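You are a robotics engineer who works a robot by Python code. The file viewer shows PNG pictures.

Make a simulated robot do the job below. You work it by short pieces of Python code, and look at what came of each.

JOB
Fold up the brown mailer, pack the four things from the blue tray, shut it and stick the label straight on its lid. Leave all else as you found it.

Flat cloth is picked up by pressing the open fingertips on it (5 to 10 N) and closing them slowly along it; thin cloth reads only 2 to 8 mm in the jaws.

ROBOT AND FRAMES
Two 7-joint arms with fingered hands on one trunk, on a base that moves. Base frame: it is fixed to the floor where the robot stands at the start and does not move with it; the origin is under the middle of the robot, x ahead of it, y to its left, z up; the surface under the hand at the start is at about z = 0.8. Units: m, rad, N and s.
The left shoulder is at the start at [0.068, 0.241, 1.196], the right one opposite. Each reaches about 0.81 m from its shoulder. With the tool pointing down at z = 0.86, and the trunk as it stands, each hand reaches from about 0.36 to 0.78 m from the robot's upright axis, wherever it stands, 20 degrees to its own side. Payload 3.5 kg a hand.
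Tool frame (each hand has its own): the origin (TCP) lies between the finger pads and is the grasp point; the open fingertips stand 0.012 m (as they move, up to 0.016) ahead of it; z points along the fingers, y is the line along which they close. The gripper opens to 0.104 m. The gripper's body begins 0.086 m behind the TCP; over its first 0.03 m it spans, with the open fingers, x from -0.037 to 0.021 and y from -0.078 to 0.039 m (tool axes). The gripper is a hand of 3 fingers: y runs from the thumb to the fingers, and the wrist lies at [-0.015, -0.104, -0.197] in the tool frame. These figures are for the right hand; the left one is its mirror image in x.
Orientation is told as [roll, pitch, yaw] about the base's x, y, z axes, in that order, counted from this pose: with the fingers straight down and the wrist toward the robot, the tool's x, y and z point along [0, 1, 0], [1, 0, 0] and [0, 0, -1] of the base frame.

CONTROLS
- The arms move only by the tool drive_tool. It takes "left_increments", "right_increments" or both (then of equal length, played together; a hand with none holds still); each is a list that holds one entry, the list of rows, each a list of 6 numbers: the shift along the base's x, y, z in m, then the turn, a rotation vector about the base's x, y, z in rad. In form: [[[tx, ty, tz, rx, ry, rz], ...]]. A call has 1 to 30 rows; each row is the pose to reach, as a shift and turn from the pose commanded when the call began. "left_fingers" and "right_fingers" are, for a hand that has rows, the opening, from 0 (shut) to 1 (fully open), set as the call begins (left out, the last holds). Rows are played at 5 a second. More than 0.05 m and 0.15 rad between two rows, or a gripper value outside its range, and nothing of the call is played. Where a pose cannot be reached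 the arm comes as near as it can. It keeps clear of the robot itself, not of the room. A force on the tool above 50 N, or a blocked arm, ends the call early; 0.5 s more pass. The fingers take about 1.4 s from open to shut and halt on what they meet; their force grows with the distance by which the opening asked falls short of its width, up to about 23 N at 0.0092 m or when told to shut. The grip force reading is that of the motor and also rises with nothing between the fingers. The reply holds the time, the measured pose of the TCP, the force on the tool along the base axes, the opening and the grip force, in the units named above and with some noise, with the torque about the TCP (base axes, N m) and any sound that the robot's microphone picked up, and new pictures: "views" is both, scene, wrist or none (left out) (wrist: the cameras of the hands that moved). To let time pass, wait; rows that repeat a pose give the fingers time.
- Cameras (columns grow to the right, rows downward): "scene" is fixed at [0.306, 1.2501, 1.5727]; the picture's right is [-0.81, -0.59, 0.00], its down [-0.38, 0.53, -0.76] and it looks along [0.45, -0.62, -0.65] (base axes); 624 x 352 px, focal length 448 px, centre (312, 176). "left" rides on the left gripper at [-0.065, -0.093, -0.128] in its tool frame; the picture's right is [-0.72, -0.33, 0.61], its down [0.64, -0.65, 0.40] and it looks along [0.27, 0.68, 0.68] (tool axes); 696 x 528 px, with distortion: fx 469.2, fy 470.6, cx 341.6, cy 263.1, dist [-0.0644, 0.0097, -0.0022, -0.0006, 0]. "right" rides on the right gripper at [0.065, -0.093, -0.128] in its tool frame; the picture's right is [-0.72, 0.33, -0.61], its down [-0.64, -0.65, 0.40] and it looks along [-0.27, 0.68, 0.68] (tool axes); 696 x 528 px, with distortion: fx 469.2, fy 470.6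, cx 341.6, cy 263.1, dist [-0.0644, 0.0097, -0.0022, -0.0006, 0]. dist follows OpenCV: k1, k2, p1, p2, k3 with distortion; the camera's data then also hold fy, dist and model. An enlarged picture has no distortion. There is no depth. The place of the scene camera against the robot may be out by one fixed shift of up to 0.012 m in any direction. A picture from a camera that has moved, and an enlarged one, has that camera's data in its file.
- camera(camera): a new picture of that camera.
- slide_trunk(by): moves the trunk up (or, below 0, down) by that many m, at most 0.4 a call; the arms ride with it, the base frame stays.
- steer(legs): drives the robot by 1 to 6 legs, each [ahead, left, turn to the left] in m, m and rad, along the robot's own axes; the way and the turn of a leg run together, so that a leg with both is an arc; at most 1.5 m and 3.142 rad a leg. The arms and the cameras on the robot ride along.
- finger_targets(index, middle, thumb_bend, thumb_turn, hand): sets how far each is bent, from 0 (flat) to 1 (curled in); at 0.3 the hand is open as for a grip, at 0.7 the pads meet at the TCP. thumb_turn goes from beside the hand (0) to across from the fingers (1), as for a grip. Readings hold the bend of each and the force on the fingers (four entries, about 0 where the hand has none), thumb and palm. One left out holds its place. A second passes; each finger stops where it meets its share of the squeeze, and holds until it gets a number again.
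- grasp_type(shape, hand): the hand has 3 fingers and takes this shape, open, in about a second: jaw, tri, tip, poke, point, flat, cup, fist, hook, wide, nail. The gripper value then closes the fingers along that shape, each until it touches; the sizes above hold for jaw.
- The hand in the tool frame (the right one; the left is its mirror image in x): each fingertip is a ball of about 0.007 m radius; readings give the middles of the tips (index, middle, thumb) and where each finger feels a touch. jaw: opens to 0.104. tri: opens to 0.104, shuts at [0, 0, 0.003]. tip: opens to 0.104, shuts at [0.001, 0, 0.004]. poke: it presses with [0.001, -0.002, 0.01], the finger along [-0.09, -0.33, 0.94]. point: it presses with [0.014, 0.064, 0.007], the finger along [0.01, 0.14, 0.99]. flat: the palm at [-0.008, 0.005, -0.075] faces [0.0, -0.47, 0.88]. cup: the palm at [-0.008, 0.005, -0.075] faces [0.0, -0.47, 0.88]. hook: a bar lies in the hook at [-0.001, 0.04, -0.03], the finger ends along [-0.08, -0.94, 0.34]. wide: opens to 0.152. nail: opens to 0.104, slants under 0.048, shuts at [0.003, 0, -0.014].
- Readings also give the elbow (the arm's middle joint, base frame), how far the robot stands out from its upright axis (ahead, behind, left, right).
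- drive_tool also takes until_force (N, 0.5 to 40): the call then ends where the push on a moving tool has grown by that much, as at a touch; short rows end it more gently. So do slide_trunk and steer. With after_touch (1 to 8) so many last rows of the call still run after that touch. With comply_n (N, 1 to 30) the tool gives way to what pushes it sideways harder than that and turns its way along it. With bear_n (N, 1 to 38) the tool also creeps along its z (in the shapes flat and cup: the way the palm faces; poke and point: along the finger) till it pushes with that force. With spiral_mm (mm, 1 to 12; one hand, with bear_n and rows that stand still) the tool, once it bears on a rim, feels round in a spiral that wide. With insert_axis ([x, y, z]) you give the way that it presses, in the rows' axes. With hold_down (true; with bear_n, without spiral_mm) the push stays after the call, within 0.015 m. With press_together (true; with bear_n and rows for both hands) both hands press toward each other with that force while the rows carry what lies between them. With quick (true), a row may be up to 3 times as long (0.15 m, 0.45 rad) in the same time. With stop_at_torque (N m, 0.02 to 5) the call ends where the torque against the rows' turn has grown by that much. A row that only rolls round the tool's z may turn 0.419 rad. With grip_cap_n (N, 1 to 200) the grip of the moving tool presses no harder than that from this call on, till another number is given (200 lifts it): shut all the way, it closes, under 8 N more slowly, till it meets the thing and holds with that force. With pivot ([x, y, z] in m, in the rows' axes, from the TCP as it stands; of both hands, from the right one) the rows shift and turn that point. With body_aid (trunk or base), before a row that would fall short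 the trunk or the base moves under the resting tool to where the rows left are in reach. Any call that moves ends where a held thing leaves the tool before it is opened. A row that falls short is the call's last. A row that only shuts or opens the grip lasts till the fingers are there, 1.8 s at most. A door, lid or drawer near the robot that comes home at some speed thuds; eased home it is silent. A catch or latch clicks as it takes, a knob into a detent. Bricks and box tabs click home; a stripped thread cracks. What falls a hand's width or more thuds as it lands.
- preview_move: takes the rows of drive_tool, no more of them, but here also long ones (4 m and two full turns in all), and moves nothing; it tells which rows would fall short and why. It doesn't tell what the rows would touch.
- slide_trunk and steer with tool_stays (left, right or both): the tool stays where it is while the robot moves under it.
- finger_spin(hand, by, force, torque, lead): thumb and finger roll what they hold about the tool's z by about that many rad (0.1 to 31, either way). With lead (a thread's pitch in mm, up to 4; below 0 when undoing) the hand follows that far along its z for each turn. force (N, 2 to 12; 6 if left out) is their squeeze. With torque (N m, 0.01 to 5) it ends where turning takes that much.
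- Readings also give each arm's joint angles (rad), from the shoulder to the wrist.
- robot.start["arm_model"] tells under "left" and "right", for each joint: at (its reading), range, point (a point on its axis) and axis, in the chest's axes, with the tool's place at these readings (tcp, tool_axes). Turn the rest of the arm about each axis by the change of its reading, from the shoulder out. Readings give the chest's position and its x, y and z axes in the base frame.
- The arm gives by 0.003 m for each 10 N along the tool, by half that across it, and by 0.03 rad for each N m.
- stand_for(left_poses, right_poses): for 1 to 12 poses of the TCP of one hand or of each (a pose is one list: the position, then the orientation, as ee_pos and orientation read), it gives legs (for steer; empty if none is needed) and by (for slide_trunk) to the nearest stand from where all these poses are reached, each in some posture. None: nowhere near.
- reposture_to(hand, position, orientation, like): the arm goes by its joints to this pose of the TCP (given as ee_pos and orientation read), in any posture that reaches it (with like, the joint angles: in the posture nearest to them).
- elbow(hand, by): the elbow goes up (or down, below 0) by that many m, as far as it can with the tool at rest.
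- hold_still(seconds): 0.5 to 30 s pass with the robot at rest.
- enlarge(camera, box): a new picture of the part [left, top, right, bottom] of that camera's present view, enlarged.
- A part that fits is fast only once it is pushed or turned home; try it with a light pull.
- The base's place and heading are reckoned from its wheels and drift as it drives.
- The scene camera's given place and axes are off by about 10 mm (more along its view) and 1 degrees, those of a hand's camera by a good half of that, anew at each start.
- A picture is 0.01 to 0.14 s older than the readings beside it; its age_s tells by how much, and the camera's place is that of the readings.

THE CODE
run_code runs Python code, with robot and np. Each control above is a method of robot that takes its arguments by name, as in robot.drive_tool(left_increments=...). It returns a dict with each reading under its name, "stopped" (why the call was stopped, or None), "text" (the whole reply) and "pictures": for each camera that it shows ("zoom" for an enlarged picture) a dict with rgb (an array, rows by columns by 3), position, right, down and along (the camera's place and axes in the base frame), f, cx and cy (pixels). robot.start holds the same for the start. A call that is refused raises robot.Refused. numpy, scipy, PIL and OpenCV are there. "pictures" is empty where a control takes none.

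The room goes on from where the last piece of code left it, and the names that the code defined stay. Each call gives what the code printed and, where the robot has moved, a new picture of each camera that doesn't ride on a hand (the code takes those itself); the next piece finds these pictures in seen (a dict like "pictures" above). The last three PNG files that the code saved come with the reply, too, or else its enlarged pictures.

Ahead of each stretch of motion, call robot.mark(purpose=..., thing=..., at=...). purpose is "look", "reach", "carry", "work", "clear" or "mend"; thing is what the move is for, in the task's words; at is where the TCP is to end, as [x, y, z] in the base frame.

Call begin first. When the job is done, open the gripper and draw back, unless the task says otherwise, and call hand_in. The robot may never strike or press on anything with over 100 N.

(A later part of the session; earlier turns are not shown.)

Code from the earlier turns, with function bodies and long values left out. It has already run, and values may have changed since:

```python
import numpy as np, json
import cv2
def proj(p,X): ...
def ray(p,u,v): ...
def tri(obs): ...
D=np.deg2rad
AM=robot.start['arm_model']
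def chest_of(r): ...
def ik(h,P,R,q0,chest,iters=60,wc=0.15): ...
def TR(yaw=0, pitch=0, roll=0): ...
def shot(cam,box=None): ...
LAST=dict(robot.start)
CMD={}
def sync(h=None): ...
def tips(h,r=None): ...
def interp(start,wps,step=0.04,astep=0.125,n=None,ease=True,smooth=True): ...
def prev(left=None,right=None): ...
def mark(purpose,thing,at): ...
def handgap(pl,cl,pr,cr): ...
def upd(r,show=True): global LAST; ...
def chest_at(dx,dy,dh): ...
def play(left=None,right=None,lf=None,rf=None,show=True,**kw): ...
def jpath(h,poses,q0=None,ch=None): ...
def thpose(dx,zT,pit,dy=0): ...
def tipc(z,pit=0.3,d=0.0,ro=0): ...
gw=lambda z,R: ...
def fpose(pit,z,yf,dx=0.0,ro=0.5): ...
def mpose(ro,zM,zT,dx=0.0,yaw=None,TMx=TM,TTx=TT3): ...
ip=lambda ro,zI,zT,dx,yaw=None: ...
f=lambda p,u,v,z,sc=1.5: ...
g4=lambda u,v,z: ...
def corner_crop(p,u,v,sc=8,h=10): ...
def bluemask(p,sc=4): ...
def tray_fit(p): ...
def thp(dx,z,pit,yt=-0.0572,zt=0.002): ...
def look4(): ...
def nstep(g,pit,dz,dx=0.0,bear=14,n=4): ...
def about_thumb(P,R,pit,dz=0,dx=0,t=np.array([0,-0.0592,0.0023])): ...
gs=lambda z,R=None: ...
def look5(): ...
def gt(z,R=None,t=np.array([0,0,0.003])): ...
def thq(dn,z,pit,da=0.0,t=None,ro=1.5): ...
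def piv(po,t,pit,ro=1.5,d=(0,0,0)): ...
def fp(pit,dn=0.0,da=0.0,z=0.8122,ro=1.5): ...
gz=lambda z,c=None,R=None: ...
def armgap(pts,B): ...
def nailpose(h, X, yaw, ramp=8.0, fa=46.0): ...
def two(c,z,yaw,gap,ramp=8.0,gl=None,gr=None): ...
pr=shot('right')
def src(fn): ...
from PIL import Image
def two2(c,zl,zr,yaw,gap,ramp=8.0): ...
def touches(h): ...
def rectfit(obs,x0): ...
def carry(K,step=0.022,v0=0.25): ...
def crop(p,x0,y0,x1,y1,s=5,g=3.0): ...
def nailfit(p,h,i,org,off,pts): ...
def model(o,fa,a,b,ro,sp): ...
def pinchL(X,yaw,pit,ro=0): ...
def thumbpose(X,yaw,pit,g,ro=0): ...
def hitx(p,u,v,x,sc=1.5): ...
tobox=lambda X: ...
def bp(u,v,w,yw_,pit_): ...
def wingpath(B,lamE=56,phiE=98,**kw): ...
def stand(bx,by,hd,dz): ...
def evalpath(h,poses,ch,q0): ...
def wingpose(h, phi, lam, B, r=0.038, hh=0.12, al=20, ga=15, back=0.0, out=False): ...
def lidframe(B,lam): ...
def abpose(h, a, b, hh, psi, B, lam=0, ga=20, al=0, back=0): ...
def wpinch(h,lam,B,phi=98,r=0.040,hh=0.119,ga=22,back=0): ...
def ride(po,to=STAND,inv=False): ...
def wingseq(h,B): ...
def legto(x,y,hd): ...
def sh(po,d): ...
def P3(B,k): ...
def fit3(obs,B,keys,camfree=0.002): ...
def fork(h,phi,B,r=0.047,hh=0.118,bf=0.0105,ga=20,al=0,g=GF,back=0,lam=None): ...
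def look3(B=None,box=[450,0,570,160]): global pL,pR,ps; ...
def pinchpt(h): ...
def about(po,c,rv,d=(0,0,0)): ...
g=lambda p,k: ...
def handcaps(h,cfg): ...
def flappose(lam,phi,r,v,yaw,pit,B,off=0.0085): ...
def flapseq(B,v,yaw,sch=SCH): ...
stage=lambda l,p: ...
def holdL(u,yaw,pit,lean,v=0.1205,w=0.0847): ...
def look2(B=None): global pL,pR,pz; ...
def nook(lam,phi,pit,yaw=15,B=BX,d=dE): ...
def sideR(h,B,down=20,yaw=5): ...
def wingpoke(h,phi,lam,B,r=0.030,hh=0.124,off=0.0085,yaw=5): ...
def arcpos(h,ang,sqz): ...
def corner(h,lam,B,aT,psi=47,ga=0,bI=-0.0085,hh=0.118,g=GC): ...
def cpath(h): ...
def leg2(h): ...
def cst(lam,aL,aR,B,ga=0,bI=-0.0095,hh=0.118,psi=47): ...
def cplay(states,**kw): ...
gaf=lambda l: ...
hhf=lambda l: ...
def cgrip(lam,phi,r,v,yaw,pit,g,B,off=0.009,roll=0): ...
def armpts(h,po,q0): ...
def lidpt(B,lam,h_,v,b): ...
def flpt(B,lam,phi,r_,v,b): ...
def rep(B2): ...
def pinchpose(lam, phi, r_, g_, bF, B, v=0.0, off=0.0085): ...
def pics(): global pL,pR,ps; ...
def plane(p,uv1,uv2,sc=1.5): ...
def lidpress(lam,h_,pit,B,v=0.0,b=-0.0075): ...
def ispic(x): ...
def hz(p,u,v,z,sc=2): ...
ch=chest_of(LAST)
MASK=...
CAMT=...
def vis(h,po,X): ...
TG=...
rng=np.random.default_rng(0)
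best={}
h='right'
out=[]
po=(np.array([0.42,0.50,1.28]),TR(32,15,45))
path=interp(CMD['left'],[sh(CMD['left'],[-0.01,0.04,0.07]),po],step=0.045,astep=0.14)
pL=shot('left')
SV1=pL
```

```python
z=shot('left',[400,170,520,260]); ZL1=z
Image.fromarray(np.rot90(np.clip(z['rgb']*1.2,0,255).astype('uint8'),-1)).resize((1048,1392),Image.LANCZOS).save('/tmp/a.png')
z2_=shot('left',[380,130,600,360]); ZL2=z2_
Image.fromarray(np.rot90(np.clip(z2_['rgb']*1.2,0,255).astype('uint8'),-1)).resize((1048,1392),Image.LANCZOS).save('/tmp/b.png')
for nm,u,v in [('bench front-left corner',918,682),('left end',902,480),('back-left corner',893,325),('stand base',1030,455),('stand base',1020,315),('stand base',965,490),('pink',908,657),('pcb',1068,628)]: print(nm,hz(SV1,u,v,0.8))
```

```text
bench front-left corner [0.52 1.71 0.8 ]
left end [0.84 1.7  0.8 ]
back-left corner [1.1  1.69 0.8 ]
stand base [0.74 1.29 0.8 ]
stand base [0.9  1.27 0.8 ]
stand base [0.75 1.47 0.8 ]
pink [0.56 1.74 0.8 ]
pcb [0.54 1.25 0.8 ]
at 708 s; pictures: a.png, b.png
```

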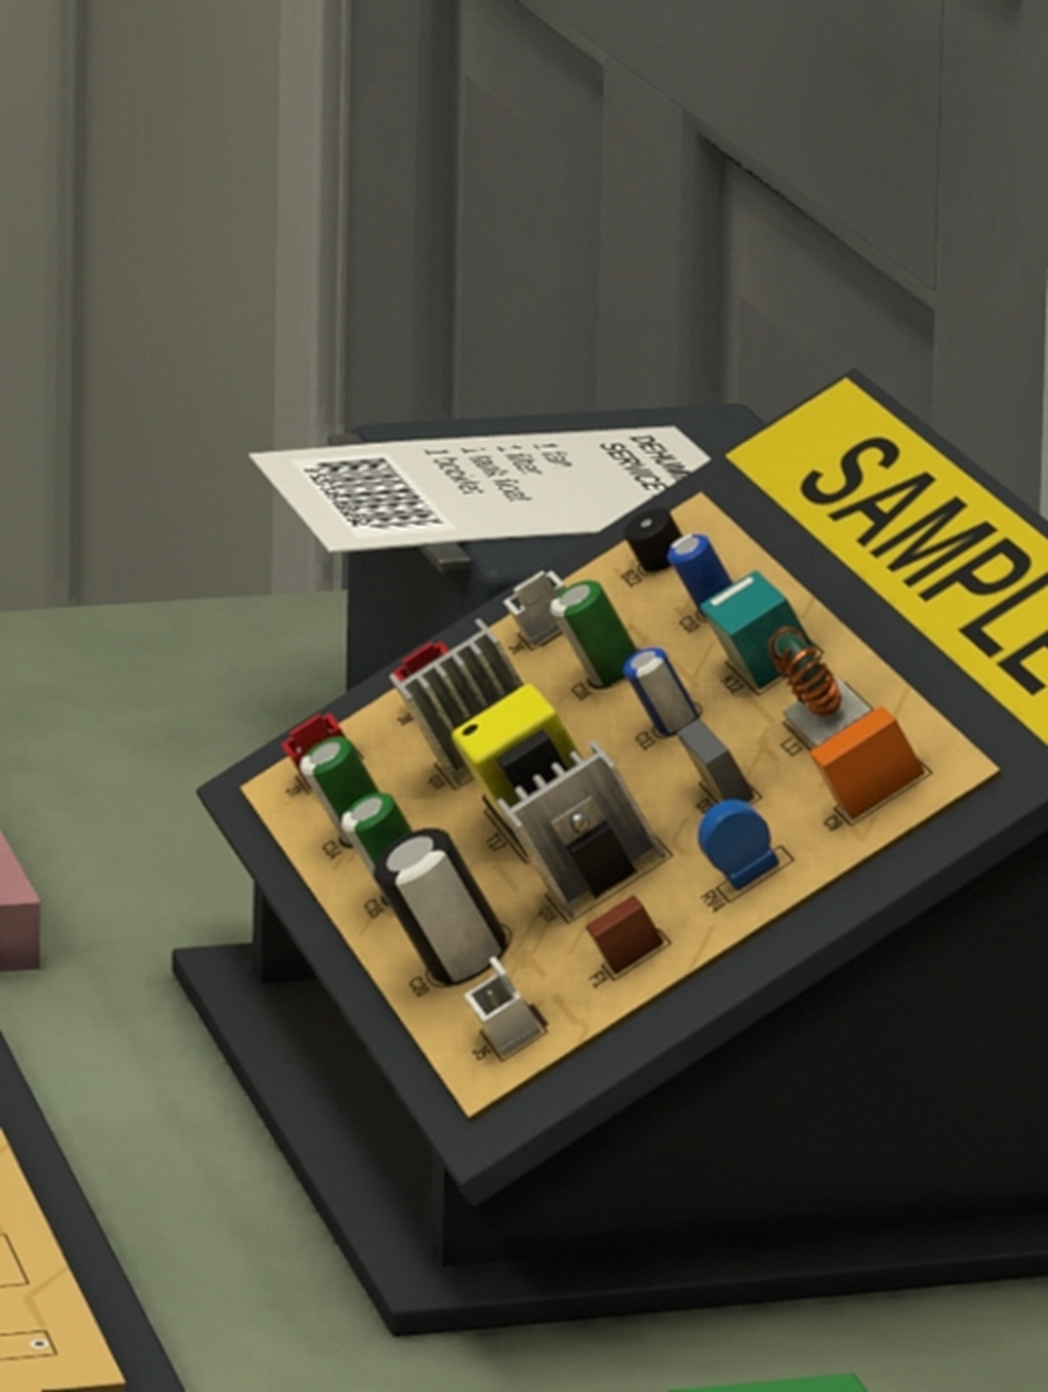

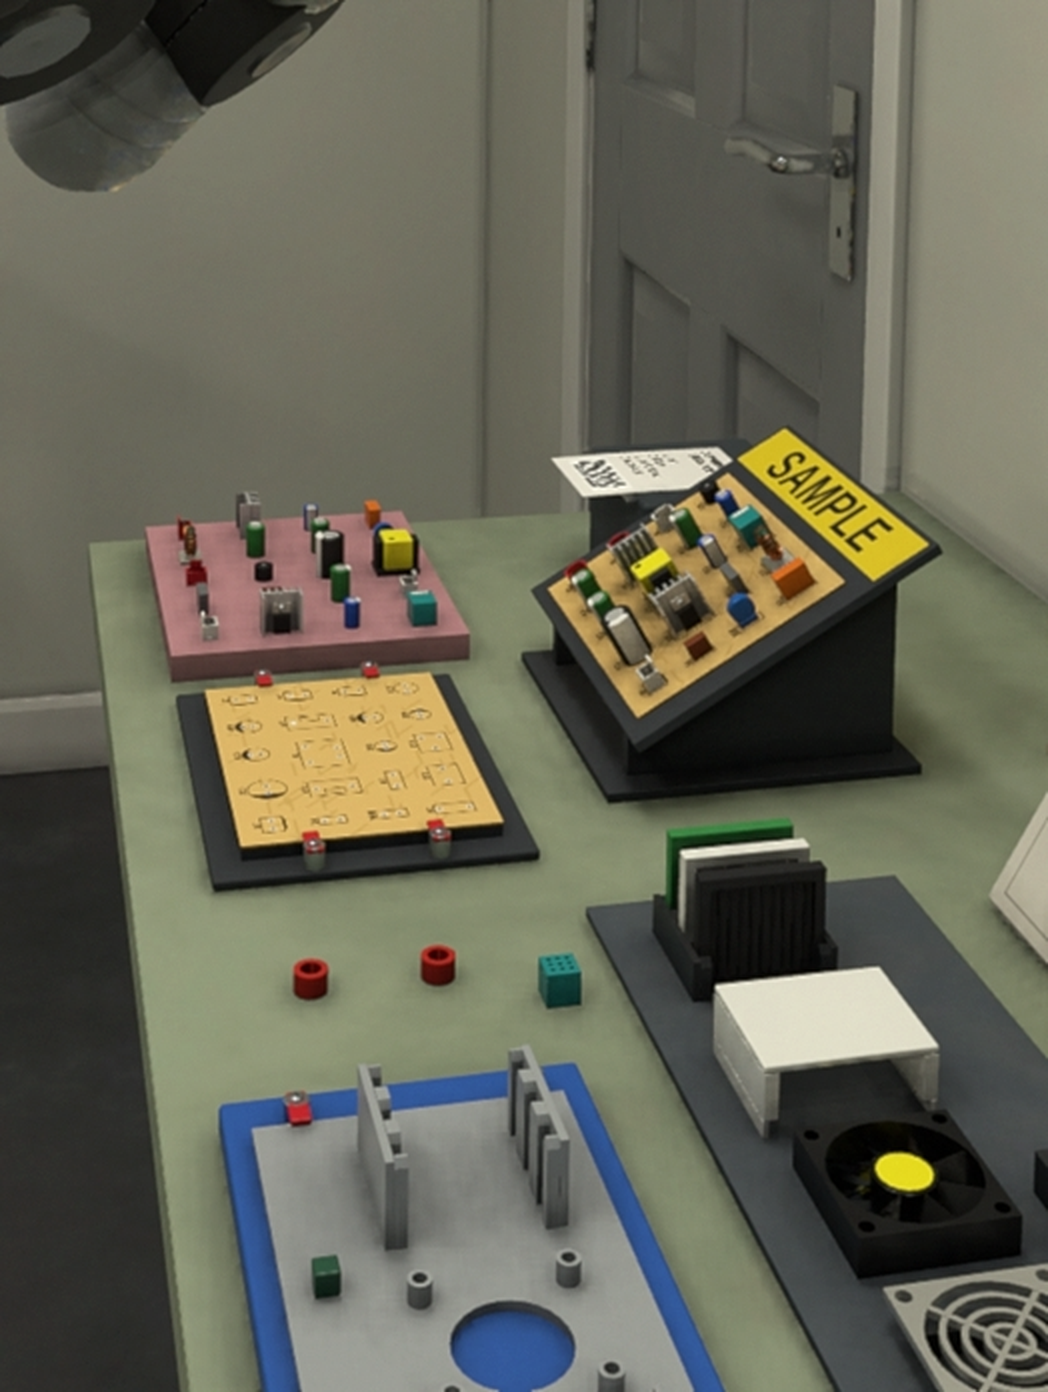

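```python
def unrot(x,y): return (y/2,523-x/2)
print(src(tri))
crop=pr['rgb'][360:405,480:525]; Image.fromarray(np.clip(crop*1.3,0,255).astype('uint8')).resize((900,900),Image.BICUBIC).save('/tmp/a.png')
for zz_ in (0.86,0.88,0.90):
    C=[]
    for xy in [(249,453),(329,551),(677,426)]:
        d=ray(ZL1,*unrot(*xy)); C.append(ZL1['position']+d*(zz_-ZL1['position'][2])/d[2])
    print(zz_,np.round(C,3).tolist(),'w %.3f l %.3f'%(np.linalg.norm(C[0]-C[1]),np.linalg.norm(C[0]-C[2])),[ (np.round((proj(pr,c)[0]-[480,360]+0.5)*20)).tolist() for c in C])
print(proj(SV1,np.array([0.306,1.25,1.573])),proj(pr,np.array([0.306,1.25,1.573])),proj(pr,np.array([0.306,1.25,0.5])))
```

```text
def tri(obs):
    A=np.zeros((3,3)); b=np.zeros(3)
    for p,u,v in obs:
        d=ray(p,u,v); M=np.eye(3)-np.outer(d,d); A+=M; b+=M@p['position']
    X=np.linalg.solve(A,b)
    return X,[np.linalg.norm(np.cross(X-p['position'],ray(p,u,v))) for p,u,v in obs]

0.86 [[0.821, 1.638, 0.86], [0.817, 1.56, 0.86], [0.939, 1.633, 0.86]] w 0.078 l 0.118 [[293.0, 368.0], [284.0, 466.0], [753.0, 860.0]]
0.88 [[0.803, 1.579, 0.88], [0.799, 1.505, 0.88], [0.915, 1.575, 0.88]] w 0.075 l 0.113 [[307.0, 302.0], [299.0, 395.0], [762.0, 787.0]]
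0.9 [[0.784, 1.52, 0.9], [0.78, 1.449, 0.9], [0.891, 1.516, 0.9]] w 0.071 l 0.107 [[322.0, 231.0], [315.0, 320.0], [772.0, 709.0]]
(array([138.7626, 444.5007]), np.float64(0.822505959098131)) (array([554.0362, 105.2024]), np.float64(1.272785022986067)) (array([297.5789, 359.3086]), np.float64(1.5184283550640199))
at 708 s; pictures: a.png
```

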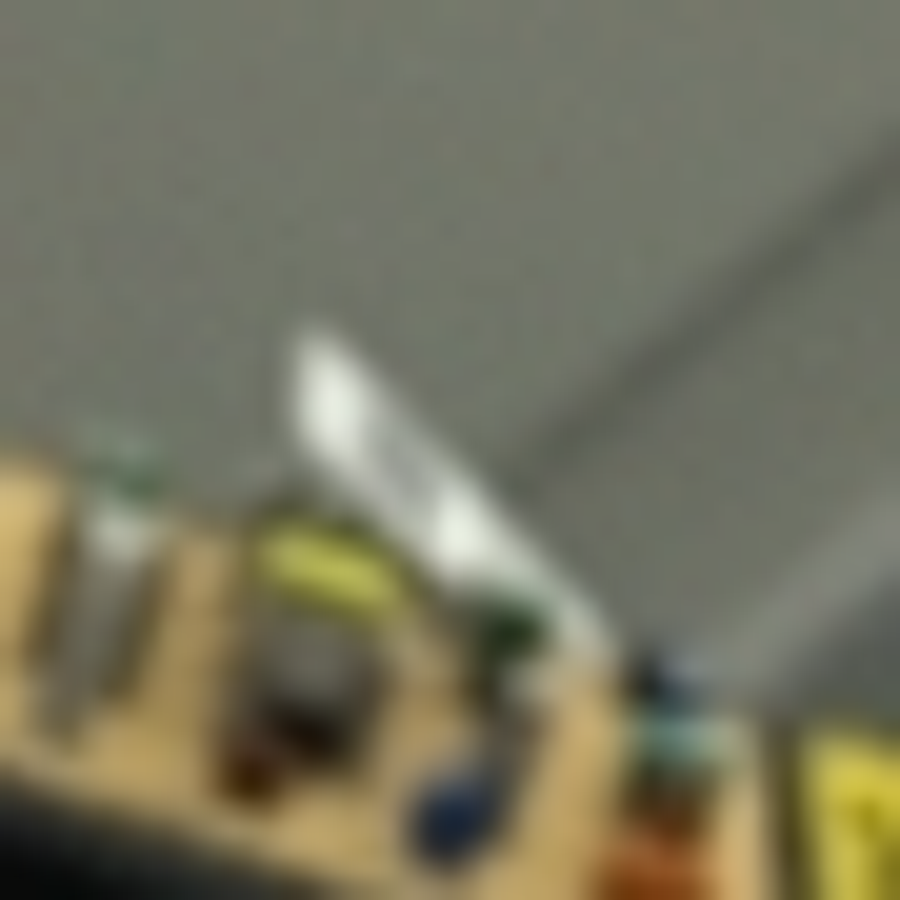

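```python
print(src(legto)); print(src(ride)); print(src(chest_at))
LBL=np.array([0.807,1.56,0.873])
def pickpath(L,yaw=-2.5,pit=50):
    f_=np.array([np.cos(D(yaw)),np.sin(D(yaw)),0]); G=L+f_*0.012
    a=(G-f_*0.14+[0,0,0.13],TR(yaw,pit-15,0)); b=(G-f_*0.05+[0,0,0.012],TR(yaw,pit,0)); c=(G,TR(yaw,pit,0)); d=(G-f_*0.05+[0,0,0.06],TR(yaw,pit+12,0)); e=(G-f_*0.15+[0,0,0.16],TR(yaw,pit+20,0))
    return [a]+interp(a,[b,c],step=0.03)+interp(c,[d,e],step=0.03)
pp=pickpath(LBL)
for bx in (0.12,0.17,0.22):
  for by in (1.2,1.32,1.44):
    for dz in (0,-0.08):
        chs=stand(bx,by,-2.5,dz)
        print(bx,by,dz,evalpath('left',pp,chs,[0.8,0.5,-0.6,1.5,0.0,-0.8,0.3]))
```

```text
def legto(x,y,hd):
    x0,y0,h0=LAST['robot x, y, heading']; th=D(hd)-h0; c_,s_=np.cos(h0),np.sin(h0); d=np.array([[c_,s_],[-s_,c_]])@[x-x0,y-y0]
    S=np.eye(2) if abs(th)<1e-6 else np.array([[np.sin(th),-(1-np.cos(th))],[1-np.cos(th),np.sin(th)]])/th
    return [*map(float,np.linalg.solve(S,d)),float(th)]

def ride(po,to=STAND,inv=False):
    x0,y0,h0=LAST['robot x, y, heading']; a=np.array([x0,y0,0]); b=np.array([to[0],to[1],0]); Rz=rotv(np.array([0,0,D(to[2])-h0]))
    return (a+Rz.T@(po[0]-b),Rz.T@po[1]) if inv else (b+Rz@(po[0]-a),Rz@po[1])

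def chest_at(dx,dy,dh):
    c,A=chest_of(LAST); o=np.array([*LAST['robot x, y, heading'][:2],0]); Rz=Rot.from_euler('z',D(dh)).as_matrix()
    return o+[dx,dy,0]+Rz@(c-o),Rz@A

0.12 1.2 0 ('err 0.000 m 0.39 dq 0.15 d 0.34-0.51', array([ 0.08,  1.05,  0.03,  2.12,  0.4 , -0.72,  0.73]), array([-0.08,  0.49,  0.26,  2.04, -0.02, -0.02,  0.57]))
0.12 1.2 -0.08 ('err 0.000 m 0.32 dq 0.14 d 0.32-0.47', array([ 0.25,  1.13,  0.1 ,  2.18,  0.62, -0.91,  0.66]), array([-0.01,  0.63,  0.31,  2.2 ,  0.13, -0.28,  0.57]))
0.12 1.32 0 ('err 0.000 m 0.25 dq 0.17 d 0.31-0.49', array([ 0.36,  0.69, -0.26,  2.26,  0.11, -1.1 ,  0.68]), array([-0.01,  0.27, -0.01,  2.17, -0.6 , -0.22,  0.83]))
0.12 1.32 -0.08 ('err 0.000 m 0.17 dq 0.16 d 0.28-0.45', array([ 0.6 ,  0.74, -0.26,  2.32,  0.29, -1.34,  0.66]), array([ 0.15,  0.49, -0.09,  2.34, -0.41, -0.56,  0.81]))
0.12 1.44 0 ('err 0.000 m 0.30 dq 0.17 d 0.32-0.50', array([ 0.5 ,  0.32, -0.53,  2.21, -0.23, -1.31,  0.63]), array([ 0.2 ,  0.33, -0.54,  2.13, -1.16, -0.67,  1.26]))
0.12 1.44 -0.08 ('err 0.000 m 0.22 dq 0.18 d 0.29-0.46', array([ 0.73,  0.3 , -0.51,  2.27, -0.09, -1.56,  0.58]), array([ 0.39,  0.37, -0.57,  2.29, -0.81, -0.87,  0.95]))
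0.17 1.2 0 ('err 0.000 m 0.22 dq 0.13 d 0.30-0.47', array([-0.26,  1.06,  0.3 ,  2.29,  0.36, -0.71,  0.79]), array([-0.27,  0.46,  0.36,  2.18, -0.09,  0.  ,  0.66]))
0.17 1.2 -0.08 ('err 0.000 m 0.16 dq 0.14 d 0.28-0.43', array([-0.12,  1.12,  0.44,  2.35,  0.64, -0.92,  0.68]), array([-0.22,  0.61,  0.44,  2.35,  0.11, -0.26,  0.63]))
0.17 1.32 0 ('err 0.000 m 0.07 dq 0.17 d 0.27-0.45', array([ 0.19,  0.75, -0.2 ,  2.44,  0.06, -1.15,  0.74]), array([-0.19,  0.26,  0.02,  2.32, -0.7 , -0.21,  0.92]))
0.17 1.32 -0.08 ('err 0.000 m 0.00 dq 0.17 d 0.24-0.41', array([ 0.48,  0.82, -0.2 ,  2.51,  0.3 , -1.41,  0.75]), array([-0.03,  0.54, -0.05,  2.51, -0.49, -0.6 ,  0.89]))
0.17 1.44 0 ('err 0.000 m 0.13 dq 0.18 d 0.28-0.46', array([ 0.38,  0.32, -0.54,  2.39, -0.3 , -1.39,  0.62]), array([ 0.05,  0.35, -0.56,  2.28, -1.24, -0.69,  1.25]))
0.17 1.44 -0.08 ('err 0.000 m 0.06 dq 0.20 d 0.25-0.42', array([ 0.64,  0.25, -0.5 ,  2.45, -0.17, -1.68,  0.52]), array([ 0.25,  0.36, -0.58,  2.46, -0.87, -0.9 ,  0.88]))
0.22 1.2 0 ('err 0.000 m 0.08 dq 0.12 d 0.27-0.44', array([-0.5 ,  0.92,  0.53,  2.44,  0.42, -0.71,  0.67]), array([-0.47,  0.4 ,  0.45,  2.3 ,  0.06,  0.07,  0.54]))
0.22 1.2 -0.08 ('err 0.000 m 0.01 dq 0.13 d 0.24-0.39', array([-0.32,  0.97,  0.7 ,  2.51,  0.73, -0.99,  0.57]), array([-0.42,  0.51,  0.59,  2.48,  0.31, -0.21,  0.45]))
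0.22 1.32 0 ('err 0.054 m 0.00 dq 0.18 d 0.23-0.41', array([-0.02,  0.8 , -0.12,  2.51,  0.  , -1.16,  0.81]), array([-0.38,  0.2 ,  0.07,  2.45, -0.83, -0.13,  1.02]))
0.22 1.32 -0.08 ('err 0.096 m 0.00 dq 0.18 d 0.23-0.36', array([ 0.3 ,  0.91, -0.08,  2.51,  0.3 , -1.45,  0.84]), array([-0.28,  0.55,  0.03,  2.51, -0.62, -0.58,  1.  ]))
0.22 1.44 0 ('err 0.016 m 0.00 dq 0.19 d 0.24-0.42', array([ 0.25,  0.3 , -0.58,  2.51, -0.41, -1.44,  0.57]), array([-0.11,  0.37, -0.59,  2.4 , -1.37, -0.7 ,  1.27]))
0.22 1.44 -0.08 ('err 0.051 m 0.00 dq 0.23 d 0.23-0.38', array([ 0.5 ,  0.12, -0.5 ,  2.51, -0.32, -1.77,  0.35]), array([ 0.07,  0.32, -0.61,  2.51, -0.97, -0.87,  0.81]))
at 708 s; pictures: none, as the robot has not moved
```

```python
ST2=(0.11,1.40,-2.5); chs=stand(*ST2,0)
MASK['left']=np.array([(0,140),(170,110),(215,150),(300,195),(362,265),(325,325),(310,360),(415,400),(415,455),(280,480),(200,460),(90,385),(0,510)],np.float32)
LC=np.array([[0.805,1.523,0.873],[0.808,1.598,0.873],[0.92,1.595,0.873],[0.917,1.52,0.873],[0.835,1.56,0.80],[0.74,1.5,0.83],[0.74,1.66,0.83]])
def camuv(h,po,X):
    c=po[0]+po[1]@CAMT[h][0]; A=CAMT[h][1]@po[1].T; Q=(X-c)@A.T; return (Q[:,:2]/Q[:,2:]*460+[341.6,263.1]).round()
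for P,yw,pt in (((0.69,1.56,1.0),-2.5,35),((0.69,1.56,1.0),-10,25),((0.69,1.58,0.99),-20,25),((0.70,1.60,0.99),-25,30)):
    po=(np.array(P),TR(yw,pt,0)); print('L',P,yw,pt,vis('left',po,LC)[0].astype(int),camuv('left',po,LC[:4]).tolist())
for P,yw,pt in (((0.58,1.30,1.03),45,15),((0.58,1.30,1.03),30,15),((0.58,1.32,1.05),20,10),((0.56,1.26,1.03),25,20)):
    po=(np.array(P),TR(yw,pt,0)); print('R',P,yw,pt,vis('right',po,LC)[0].astype(int),camuv('right',po,LC[:4]).tolist(),ik('right',po[0],po[1],LAST['right_joint angles'],chs)[:3])
```

```text
L (0.69, 1.56, 1.0) -2.5 35 [1 1 1 1 1 1 0] [[532.0, 367.0], [440.0, 431.0], [423.0, 352.0], [490.0, 301.0]]
L (0.69, 1.56, 1.0) -10 25 [1 0 1 1 1 1 0] [[482.0, 340.0], [402.0, 411.0], [369.0, 336.0], [429.0, 281.0]]
L (0.69, 1.58, 0.99) -20 25 [1 0 1 1 1 1 0] [[467.0, 327.0], [394.0, 408.0], [348.0, 348.0], [403.0, 287.0]]
L (0.7, 1.6, 0.99) -25 30 [1 1 1 1 1 1 0] [[494.0, 335.0], [421.0, 421.0], [366.0, 370.0], [422.0, 307.0]]
R (0.58, 1.3, 1.03) 45 15 [1 1 1 0 1 1 1] [[292.0, 222.0], [271.0, 172.0], [333.0, 193.0], [354.0, 237.0]] (array([ 1.0667,  0.7516, -0.8409,  2.1871,  1.0054, -1.1765,  0.3673]), np.float64(7.10653849635774e-06), np.float64(0.3262158098956953))
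R (0.58, 1.3, 1.03) 30 15 [1 1 1 1 1 1 1] [[230.0, 174.0], [197.0, 119.0], [266.0, 133.0], [295.0, 178.0]] (array([ 1.0591,  0.6816, -0.87  ,  2.2824,  0.7261, -1.3789,  0.6955]), np.float64(1.402407010129449e-05), np.float64(0.23087265752568387))
R (0.58, 1.32, 1.05) 20 10 [1 1 1 1 1 1 1] [[203.0, 151.0], [160.0, 91.0], [234.0, 93.0], [270.0, 142.0]] (array([ 1.2901,  0.5579, -1.028 ,  2.2289,  0.7369, -1.6062,  0.9678]), np.float64(1.3668356258016403e-05), np.float64(0.28438152004977457))
R (0.56, 1.26, 1.03) 25 20 [1 1 1 1 1 1 1] [[179.0, 151.0], [142.0, 100.0], [211.0, 115.0], [243.0, 158.0]] (array([ 0.9178,  0.8488, -0.7874,  2.4493,  0.624 , -1.3193,  0.7856]), np.float64(3.6633469982842255e-05), np.float64(0.06399696589968862))
at 708 s; pictures: none, as the robot has not moved
```

```python
AL=(np.array([0.69,1.56,1.0]),TR(-2.5,35,0)); AR=(np.array([0.60,1.29,1.03]),TR(22,15,0))
al=ride(AL,ST2,inv=True); ar=ride(AR,ST2,inv=True); print(al[0],ar[0],handgap(al,1.0,ar,0.68))
LP=interp(CMD['left'],[al],step=0.045,astep=0.13); RP=interp(CMD['right'],[sh(CMD['right'],[-0.02,-0.02,0.05]),ar],n=len(LP))
print(len(LP),evalpath('left',LP,ch,LAST['left_joint angles']),evalpath('right',RP,ch,LAST['right_joint angles']))
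print(min(handgap(a,'poke',b,0.68)[0] for a,b in zip(LP,RP)))
prev(left=LP,right=RP)
mark('reach','label',[0.819,1.56,0.873])
r=play(left=LP,right=RP)
upd(robot.grasp_type(shape='jaw',hand='left'),False)
print(LAST['left_joint angles'],LAST['right_joint angles'],LAST['stands out'],LAST['left_elbow'],LAST['right_elbow'])
print(legto(*ST2))
```

```text
[0.4414 0.1763 1.    ] [ 0.3795 -0.1015  1.03  ] (np.float64(0.18), 'cam', 'cam')
11 ('err 0.000 m 0.25 dq 0.17 d 0.32-0.45', array([ 2.32,  0.82, -1.89,  1.43,  0.78, -1.75,  0.64]), array([ 1.52,  0.88, -1.72,  2.16,  0.02, -1.28,  1.66])) ('err 0.000 m 0.27 dq 0.07 d 0.30-0.41', array([ 1.01,  0.23, -1.07,  1.71,  0.17, -1.44,  1.  ]), array([ 1.25,  0.73, -1.08,  2.25,  0.68, -1.35,  0.92]))
0.161
every row is in reach
left fingertips at the last pose, as now bent (base frame): [[0.443, 0.174, 0.997], [0.411, 0.184, 1.036], [0.416, 0.169, 1.032]]
right fingertips at the last pose, as now bent (base frame): [[0.415, -0.076, 1.034], [0.423, -0.091, 1.034], [0.344, -0.12, 1.014]]
t 711.1 stopped: None []
  left [0.4413, 0.1775, 0.9983] [ -0.1 -34.    3.8] F [0.2, 0.0, 0.5] T [-0.01, -0.05, 0.01] w 0.0001 g 0.1 ff [0.0, 0.0, 0.0, 0.1, 0.1, 0.0]
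  right [0.3798, -0.1005, 1.0276] [  0.1 -14.7  27.9] F [0.1, 0.8, 0.3] T [-0.01, 0.0, -0.01] w 0.0703 g 0.1 ff [0.0, 0.1, 0.1, 0.1, 0.1, 0.1]
[1.714, 0.846, -1.943, 2.155, 0.066, -1.267, 1.798] [0.984, 0.574, -0.778, 2.232, 0.599, -1.513, 0.696] [0.63, 0.24, 0.518, 0.461] [0.1422, 0.4237, 1.1928] [0.1819, -0.4111, 1.0425]
[0.24038035975662003, 1.4411288401690443, -0.10263323129985824]
at 712 s; pictures: scene
```

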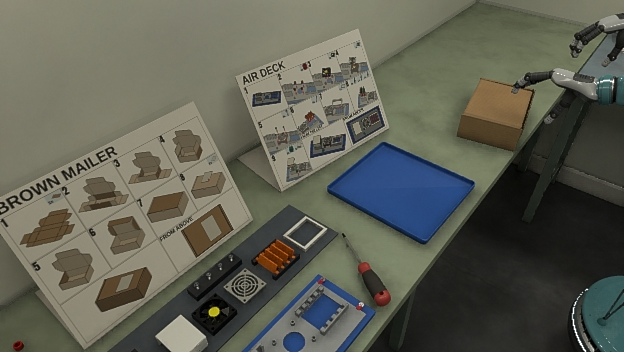

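```python
SC_BEFORE=shot('scene',[450,50,570,170])
r=upd(robot.steer(legs=[legto(*ST2)])); sync(); print(LAST['robot x, y, heading'])
pL=shot('left'); pR=shot('right')
Image.fromarray(np.clip(pL['rgb']*1.2,0,255).astype('uint8')).resize((1044,792),Image.LANCZOS).save('/tmp/a.png')
Image.fromarray(np.clip(pR['rgb']*1.3,0,255).astype('uint8')).resize((1044,792),Image.LANCZOS).save('/tmp/b.png')
```

```text
t 719.2 stopped: None []
  left [0.6922, 1.5775, 0.999] [ -0.2 -33.9  -2. ] F [0.7, 0.6, 0.9] T [0.01, -0.02, -0.01] w 0.1025 g 0.1 ff [0.1, 0.0, 0.1, 0.1, 0.0, 0.0]
  right [0.6038, 1.3068, 1.0268] [ -0.1 -14.5  21.9] F [-0.4, -0.9, -0.8] T [-0.02, -0.04, 0.0] w 0.0703 g 0.1 ff [0.0, 0.0, 0.1, 0.1, 0.0, 0.0]
[0.1142, 1.421, -0.045]
at 719 s; pictures: scene, a.png, b.png
```

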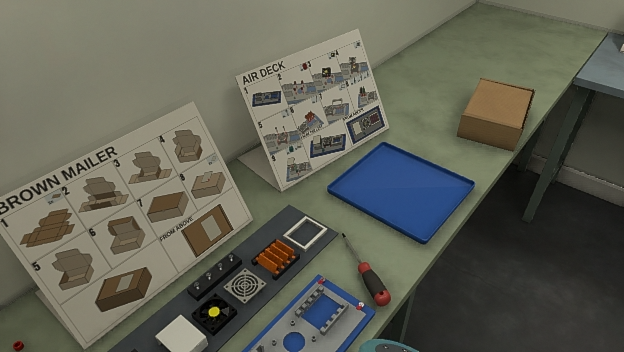

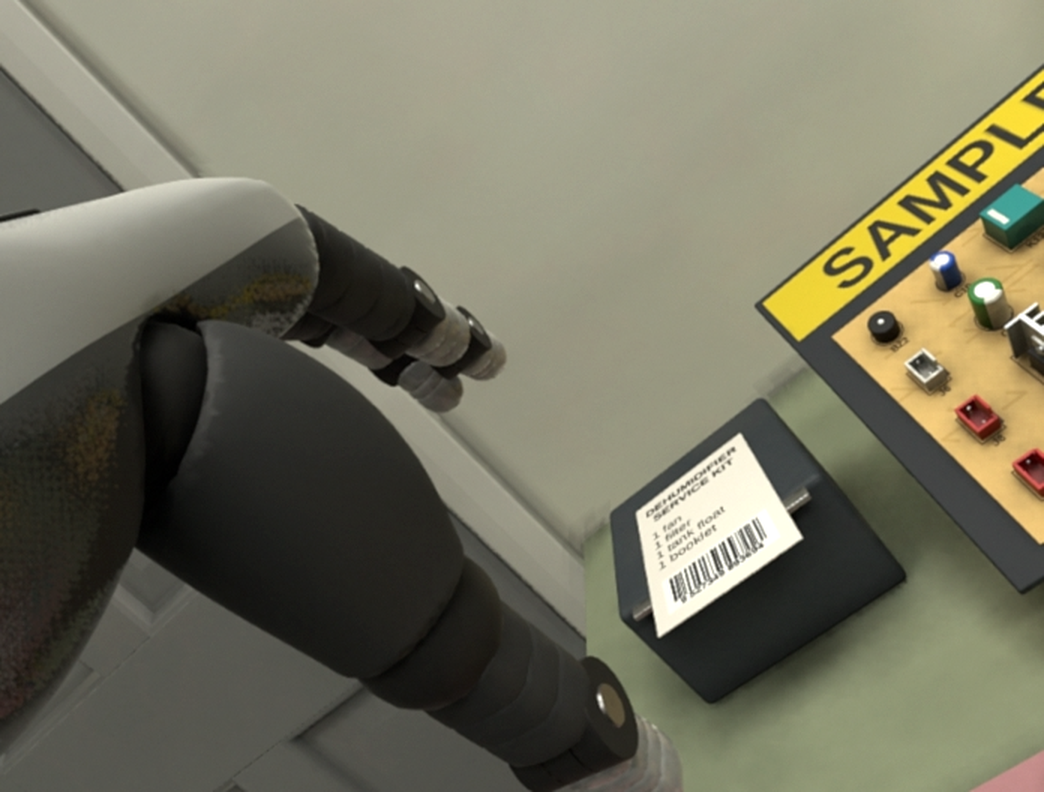

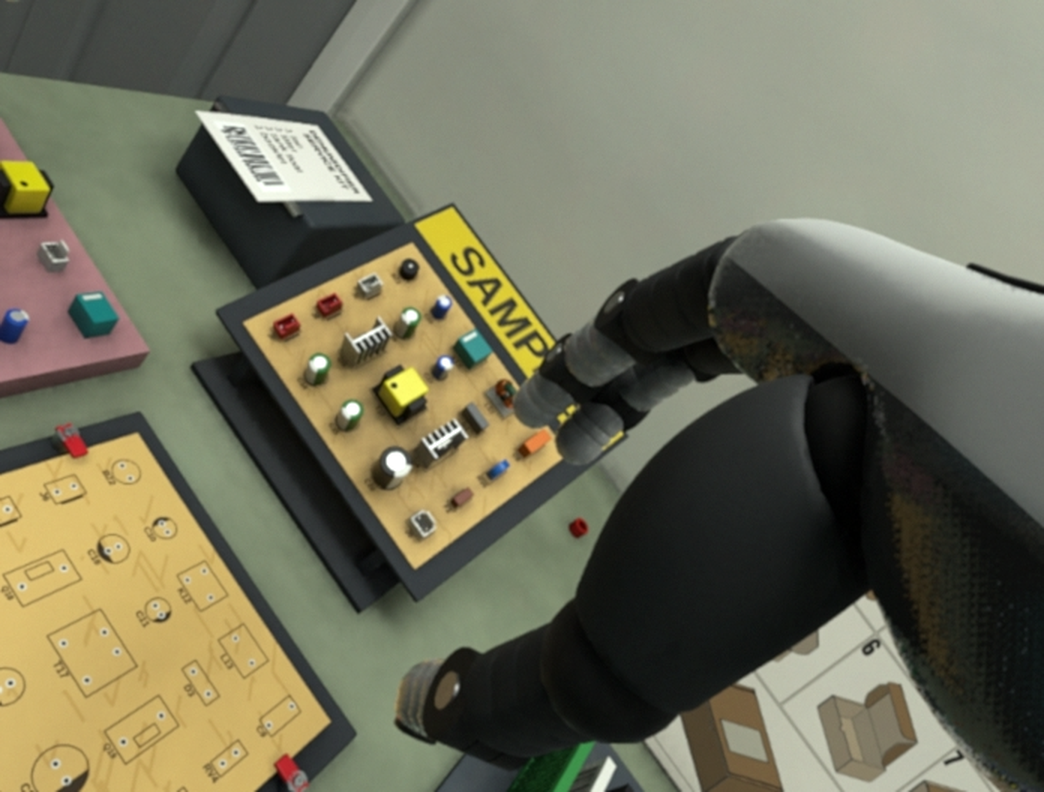

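```python
zl=shot('left',[390,255,620,480]); zr=shot('right',[100,50,300,200]); ZLa,ZRa=zl,zr
Image.fromarray(np.clip(zl['rgb']*1.25,0,255).astype('uint8')).resize((1392,1048),Image.LANCZOS).save('/tmp/a.png')
Image.fromarray(np.clip(zr['rgb']*1.4,0,255).astype('uint8')).resize((1392,1048),Image.LANCZOS).save('/tmp/b.png')
def quad(p,thr=None,gain=1):
    im=p['rgb'].astype(float); gr=im.mean(2); sat=im.max(2)-im.min(2)
    m=((gr>(thr or 0.72*np.percentile(gr,99)))&(sat<0.22*gr+10)).astype('uint8')
    m=cv2.morphologyEx(m,cv2.MORPH_OPEN,np.ones((3,3)))
    cs,_=cv2.findContours(m,cv2.RETR_EXTERNAL,cv2.CHAIN_APPROX_NONE); c=max(cs,key=cv2.contourArea)
    hull=cv2.convexHull(c); ap=cv2.approxPolyDP(hull,0.03*cv2.arcLength(hull,True),True)[:,0].astype(float)
    if len(ap)!=4: return ap
    pts=c[:,0].astype(float); Ls=[]
    for i in range(4):
        a,b=ap[i],ap[(i+1)%4]; d=(b-a)/np.linalg.norm(b-a); n=np.array([-d[1],d[0]]); t=(pts-a)@d; s=(pts-a)@n
        q=pts[(abs(s)<4)&(t>8)&(t<np.linalg.norm(b-a)-8)]; vx,vy,x0,y0=cv2.fitLine(q.astype(np.float32),cv2.DIST_HUBER,0,.01,.01)[:,0]
        nn=np.array([-vy,vx]); nn*=np.sign(nn@(np.array([x0,y0])-ap.mean(0))); Ls.append((nn,nn@[x0,y0]+0.5))
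    return np.array([np.linalg.solve([Ls[i-1][0],Ls[i][0]],[Ls[i-1][1],Ls[i][1]]) for i in range(4)])
print(quad(zl).round(1),quad(zr).round(1))
```

```text
[[311.2  75.1]
 [408.2 234.8]
 [188.9 384.1]
 [154.  193.8]] [[106.5  84.7]
 [391.8 125.1]
 [518.7 296.7]
 [257.4 295. ]]
at 719 s; pictures: a.png, b.png
```

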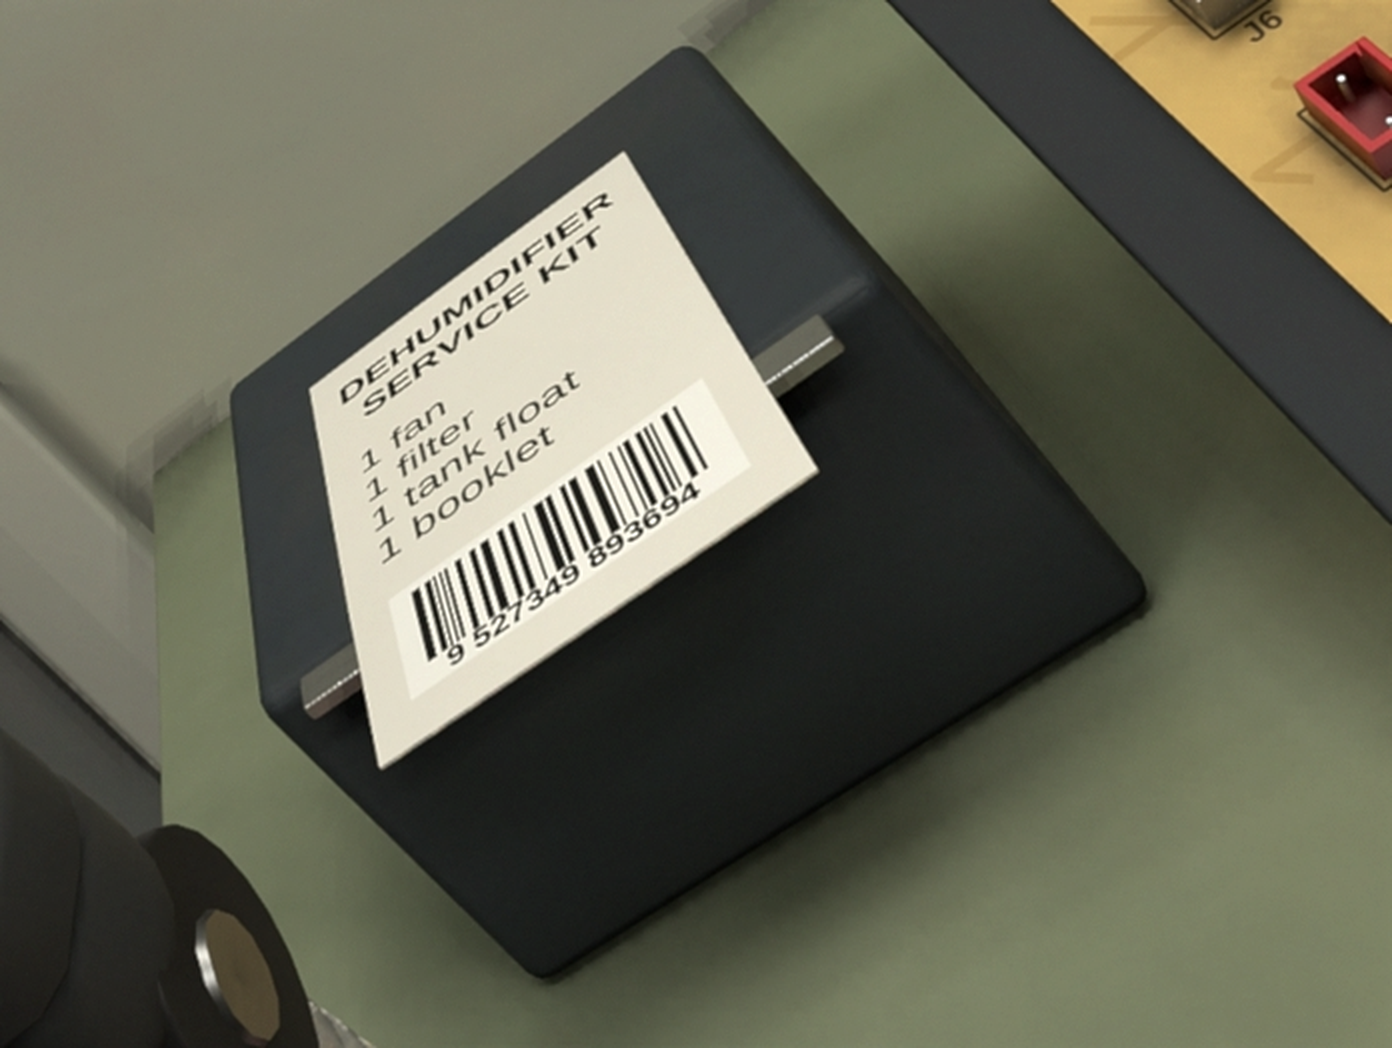

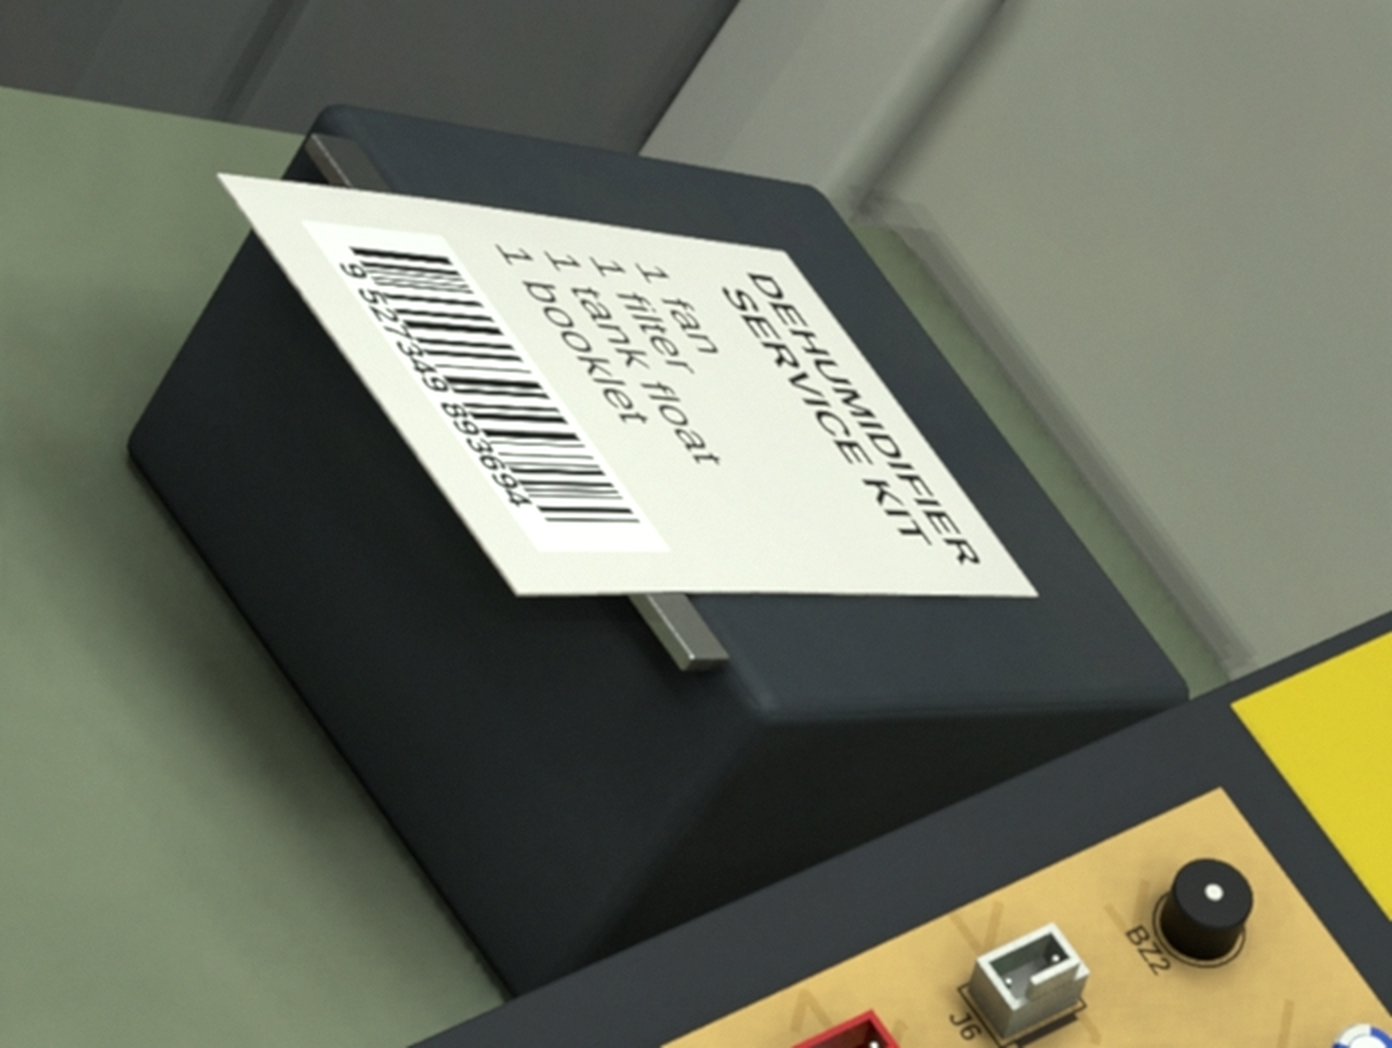

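```python
ql=quad(zl); qr=quad(zr)
pairs={'near-left':(ql[2],qr[0]),'near-right':(ql[1],qr[3]),'far-right':(ql[0],qr[2]),'far-left':(ql[3],qr[1]),
 'barL':(np.array([305,707])/2,np.array([313,136])/2),'barR':(np.array([835,338])/2,np.array([693,660])/2),'baseL':(np.array([540,977])/2,np.array([128,452])/2)}
LCn={}
for k,(a,b) in pairs.items():
    X,e=tri([(zl,*a),(zr,*b)]); LCn[k]=X; print(k,X.round(4),np.round(e,4))
c=LCn
print('w',np.linalg.norm(c['near-left']-c['near-right']),np.linalg.norm(c['far-left']-c['far-right']),'l',np.linalg.norm(c['near-left']-c['far-left']),np.linalg.norm(c['near-right']-c['far-right']))
ax=(c['far-left']+c['far-right']-c['near-left']-c['near-right']); print('yaw',np.degrees(np.arctan2(ax[1],ax[0])),'slope',np.degrees(np.arcsin(ax[2]/np.linalg.norm(ax))))
print('base L on bench (left cam)',hz(zl,540,977,0.80),'(right)',hz(zr,128,452,0.80), 'base R',hz(zl,1146,600,0.80))
for nm,u,v,z_ in [('foam corner top',148,352,0.82),('foam corner bottom',141,366,0.80),('teal top',92,305,0.838),('yellow top',25,178,0.845),('stand plate corner',217,314,0.85),('stand base corner',192,366,0.806)]: print(nm,hz(pR,u,v,z_,1.5))
print('stand corner tri',tri([(pL,1022/1.5,592/1.5),(pR,217/1.5,314/1.5)]),tri([(pL,755/1.5,303/1.5),(pR,412/1.5,222/1.5)]))
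```

```text
near-left [0.7998 1.6142 0.8816] [0.0008 0.0008]
near-right [0.799  1.5417 0.8792] [0.0009 0.0009]
far-right [0.9135 1.5362 0.8787] [0.0003 0.0003]
far-left [0.9148 1.6099 0.8801] [0.0002 0.0002]
barL [0.8253 1.6244 0.8804] [0.0007 0.0007]
barR [0.8244 1.529  0.8774] [0.0007 0.0007]
baseL [0.8384 1.634  0.8065] [0.0013 0.0013]
w 0.07255509811821197 0.07370638308291172 l 0.11512334836990748 0.11454842536779254
yaw -2.4174242505340615 slope -0.489597341486517
base L on bench (left cam) [0.85 1.64 0.8 ] (right) [0.84 1.64 0.8 ] base R [0.84 1.52 0.8 ]
foam corner top [0.71 1.49 0.82]
foam corner bottom [0.72 1.49 0.8 ]
teal top [0.69 1.51 0.84]
yellow top [0.69 1.59 0.84]
stand plate corner [0.74 1.49 0.85]
stand base corner [0.74 1.48 0.81]
stand corner tri (array([0.7578, 1.4949, 0.8359]), [np.float64(0.001627334921365292), np.float64(0.0016273349213654115)]) (array([0.8659, 1.4861, 0.9326]), [np.float64(0.01337367631731465), np.float64(0.013373676317315078)])
at 719 s; pictures: none, as the robot has not moved
```

```python
LN=(c['near-left']+c['near-right'])/2; LN[2]=0.880; LY=-2.4
fL=np.array([np.cos(D(LY)),np.sin(D(LY)),0]); PM=np.array([0,0,0.0035]); PITL=54
def lgrip(s,dz=0,pit=PITL,dv=0): 
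    R=TR(LY,pit,0); return (LN+fL*s+np.array([-fL[1],fL[0],0])*dv+[0,0,dz]-R@PM,R)
pre=lgrip(-0.025); G=lgrip(0.0165)
LP=interp(CMD['left'],[lgrip(-0.065,0.045,47),pre],step=0.035)
full=LP+interp(pre,[G],step=0.015)+interp(G,[lgrip(0.005,0.04,62),lgrip(-0.06,0.13,70)],step=0.03)
ch=chest_of(LAST); jpath('left',full[::2])
for po in (pre,G):
    nm,X,rad=handcaps('left',0.25); Wp=X@po[1].T+po[0]; low=Wp[:,2]-rad
    d={}
    for n_,w_,l_ in zip(nm,Wp,low):
        if n_ not in d or l_<d[n_][0]: d[n_]=(round(l_,3),w_[:2].round(3).tolist())
    print({k:v for k,v in d.items() if v[0]<0.875})
print(min(handgap(p,0.25,CMD['right'],0.68)[0] for p in full))
prev(left=full)
```

```text
[0.7   1.579 0.981] [ 1.6   0.84 -1.9   2.11 -0.07 -1.27  1.81] 0.0 0.4 elbow [0.42 1.85 1.17] d 0.336
[0.736 1.581 0.922] [ 1.34  0.75 -1.88  1.82 -0.5  -1.22  2.01] 0.0 0.69 elbow [0.42 1.83 1.11] d 0.401
[0.772 1.579 0.882] [ 1.19  0.62 -1.81  1.5  -0.73 -1.15  2.17] 0.0 0.76 elbow [0.42 1.8  1.07] d 0.464
[0.792 1.578 0.882] [ 1.17  0.59 -1.74  1.41 -0.75 -1.07  2.18] 0.0 0.82 elbow [0.42 1.79 1.06] d 0.480
[0.813 1.577 0.882] [ 1.15  0.54 -1.69  1.3  -0.77 -0.99  2.19] 0.0 0.82 elbow [0.43 1.78 1.05] d 0.497
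[0.799 1.578 0.926] [ 1.13  0.6  -1.64  1.42 -0.9  -1.1   2.18] 0.0 0.83 elbow [0.42 1.79 1.05] d 0.477
[0.769 1.579 0.976] [ 1.13  0.71 -1.6   1.66 -0.92 -1.19  2.06] 0.0 0.82 elbow [0.41 1.82 1.06] d 0.434
[0.736 1.581 1.011] [ 1.1   0.78 -1.56  1.85 -0.95 -1.26  1.97] 0.0 0.66 elbow [0.39 1.84 1.07] d 0.396
{'thumb0': (np.float64(0.872), [0.709, 1.579]), 'thumb1': (np.float64(0.86), [0.744, 1.58]), 'thumb2': (np.float64(0.856), [0.761, 1.58]), 'wrist': (np.float64(0.872), [0.552, 1.603]), 'cam': (np.float64(0.858), [0.6, 1.519])}
{'thumb0': (np.float64(0.872), [0.75, 1.577]), 'thumb1': (np.float64(0.86), [0.785, 1.579]), 'thumb2': (np.float64(0.856), [0.802, 1.578]), 'wrist': (np.float64(0.872), [0.593, 1.602]), 'cam': (np.float64(0.858), [0.642, 1.517])}
0.185
every row is in reach
left fingertips at the last pose, as now bent (base frame): [[0.759, 1.573, 1.062], [0.761, 1.59, 1.065], [0.718, 1.581, 0.955]]
at 719 s; pictures: scene
```

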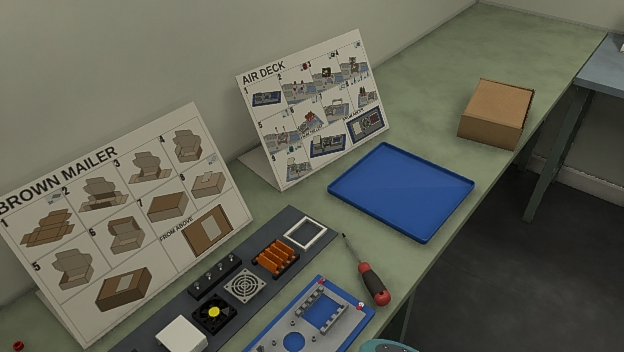

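```python
pre=lgrip(-0.028,0.010)
LP=interp(CMD['left'],[lgrip(-0.07,0.055,46),pre],step=0.025)
mark('reach','label',G[0])
r=play(left=LP,lf=0.25)
pL=shot('left'); pR=shot('right')
def ov(p,name,pts,sc=1.5,gain=1.3,poly=None):
    im=cv2.resize(np.clip(p['rgb']*gain,0,255).astype('uint8'),None,fx=sc,fy=sc,interpolation=cv2.INTER_CUBIC)
    for X in pts:
        q,z_=proj(p,np.array(X)); 
        if z_>0: cv2.circle(im,tuple(int(round((a+.5)*sc-.5)) for a in q),4,(255,0,255),1,cv2.LINE_AA)
    Image.fromarray(im).save(name)
pts=[c[k] for k in ('near-left','near-right','far-right','far-left')]+list(tips('left'))
ov(pL,'/tmp/a.png',pts); ov(pR,'/tmp/b.png',pts)
```

```text
t 720.8 stopped: None []
  left [0.7689, 1.5794, 0.892] [  0.2 -53.9  -2.7] F [-0.1, -0.6, -0.2] T [0.02, 0.0, 0.01] w 0.0276 g 4.5 ff [0.0, 0.1, 0.0, 0.0, 0.1, 0.0]
  right [0.6034, 1.3066, 1.0284] [  0.  -14.6  21.9] F [-0.1, -0.9, 0.1] T [0.0, 0.0, -0.03] w 0.0703 g 0.1 ff [0.0, 0.0, 0.1, 0.0, 0.0, 0.1]
at 721 s; pictures: scene, a.png, b.png
```

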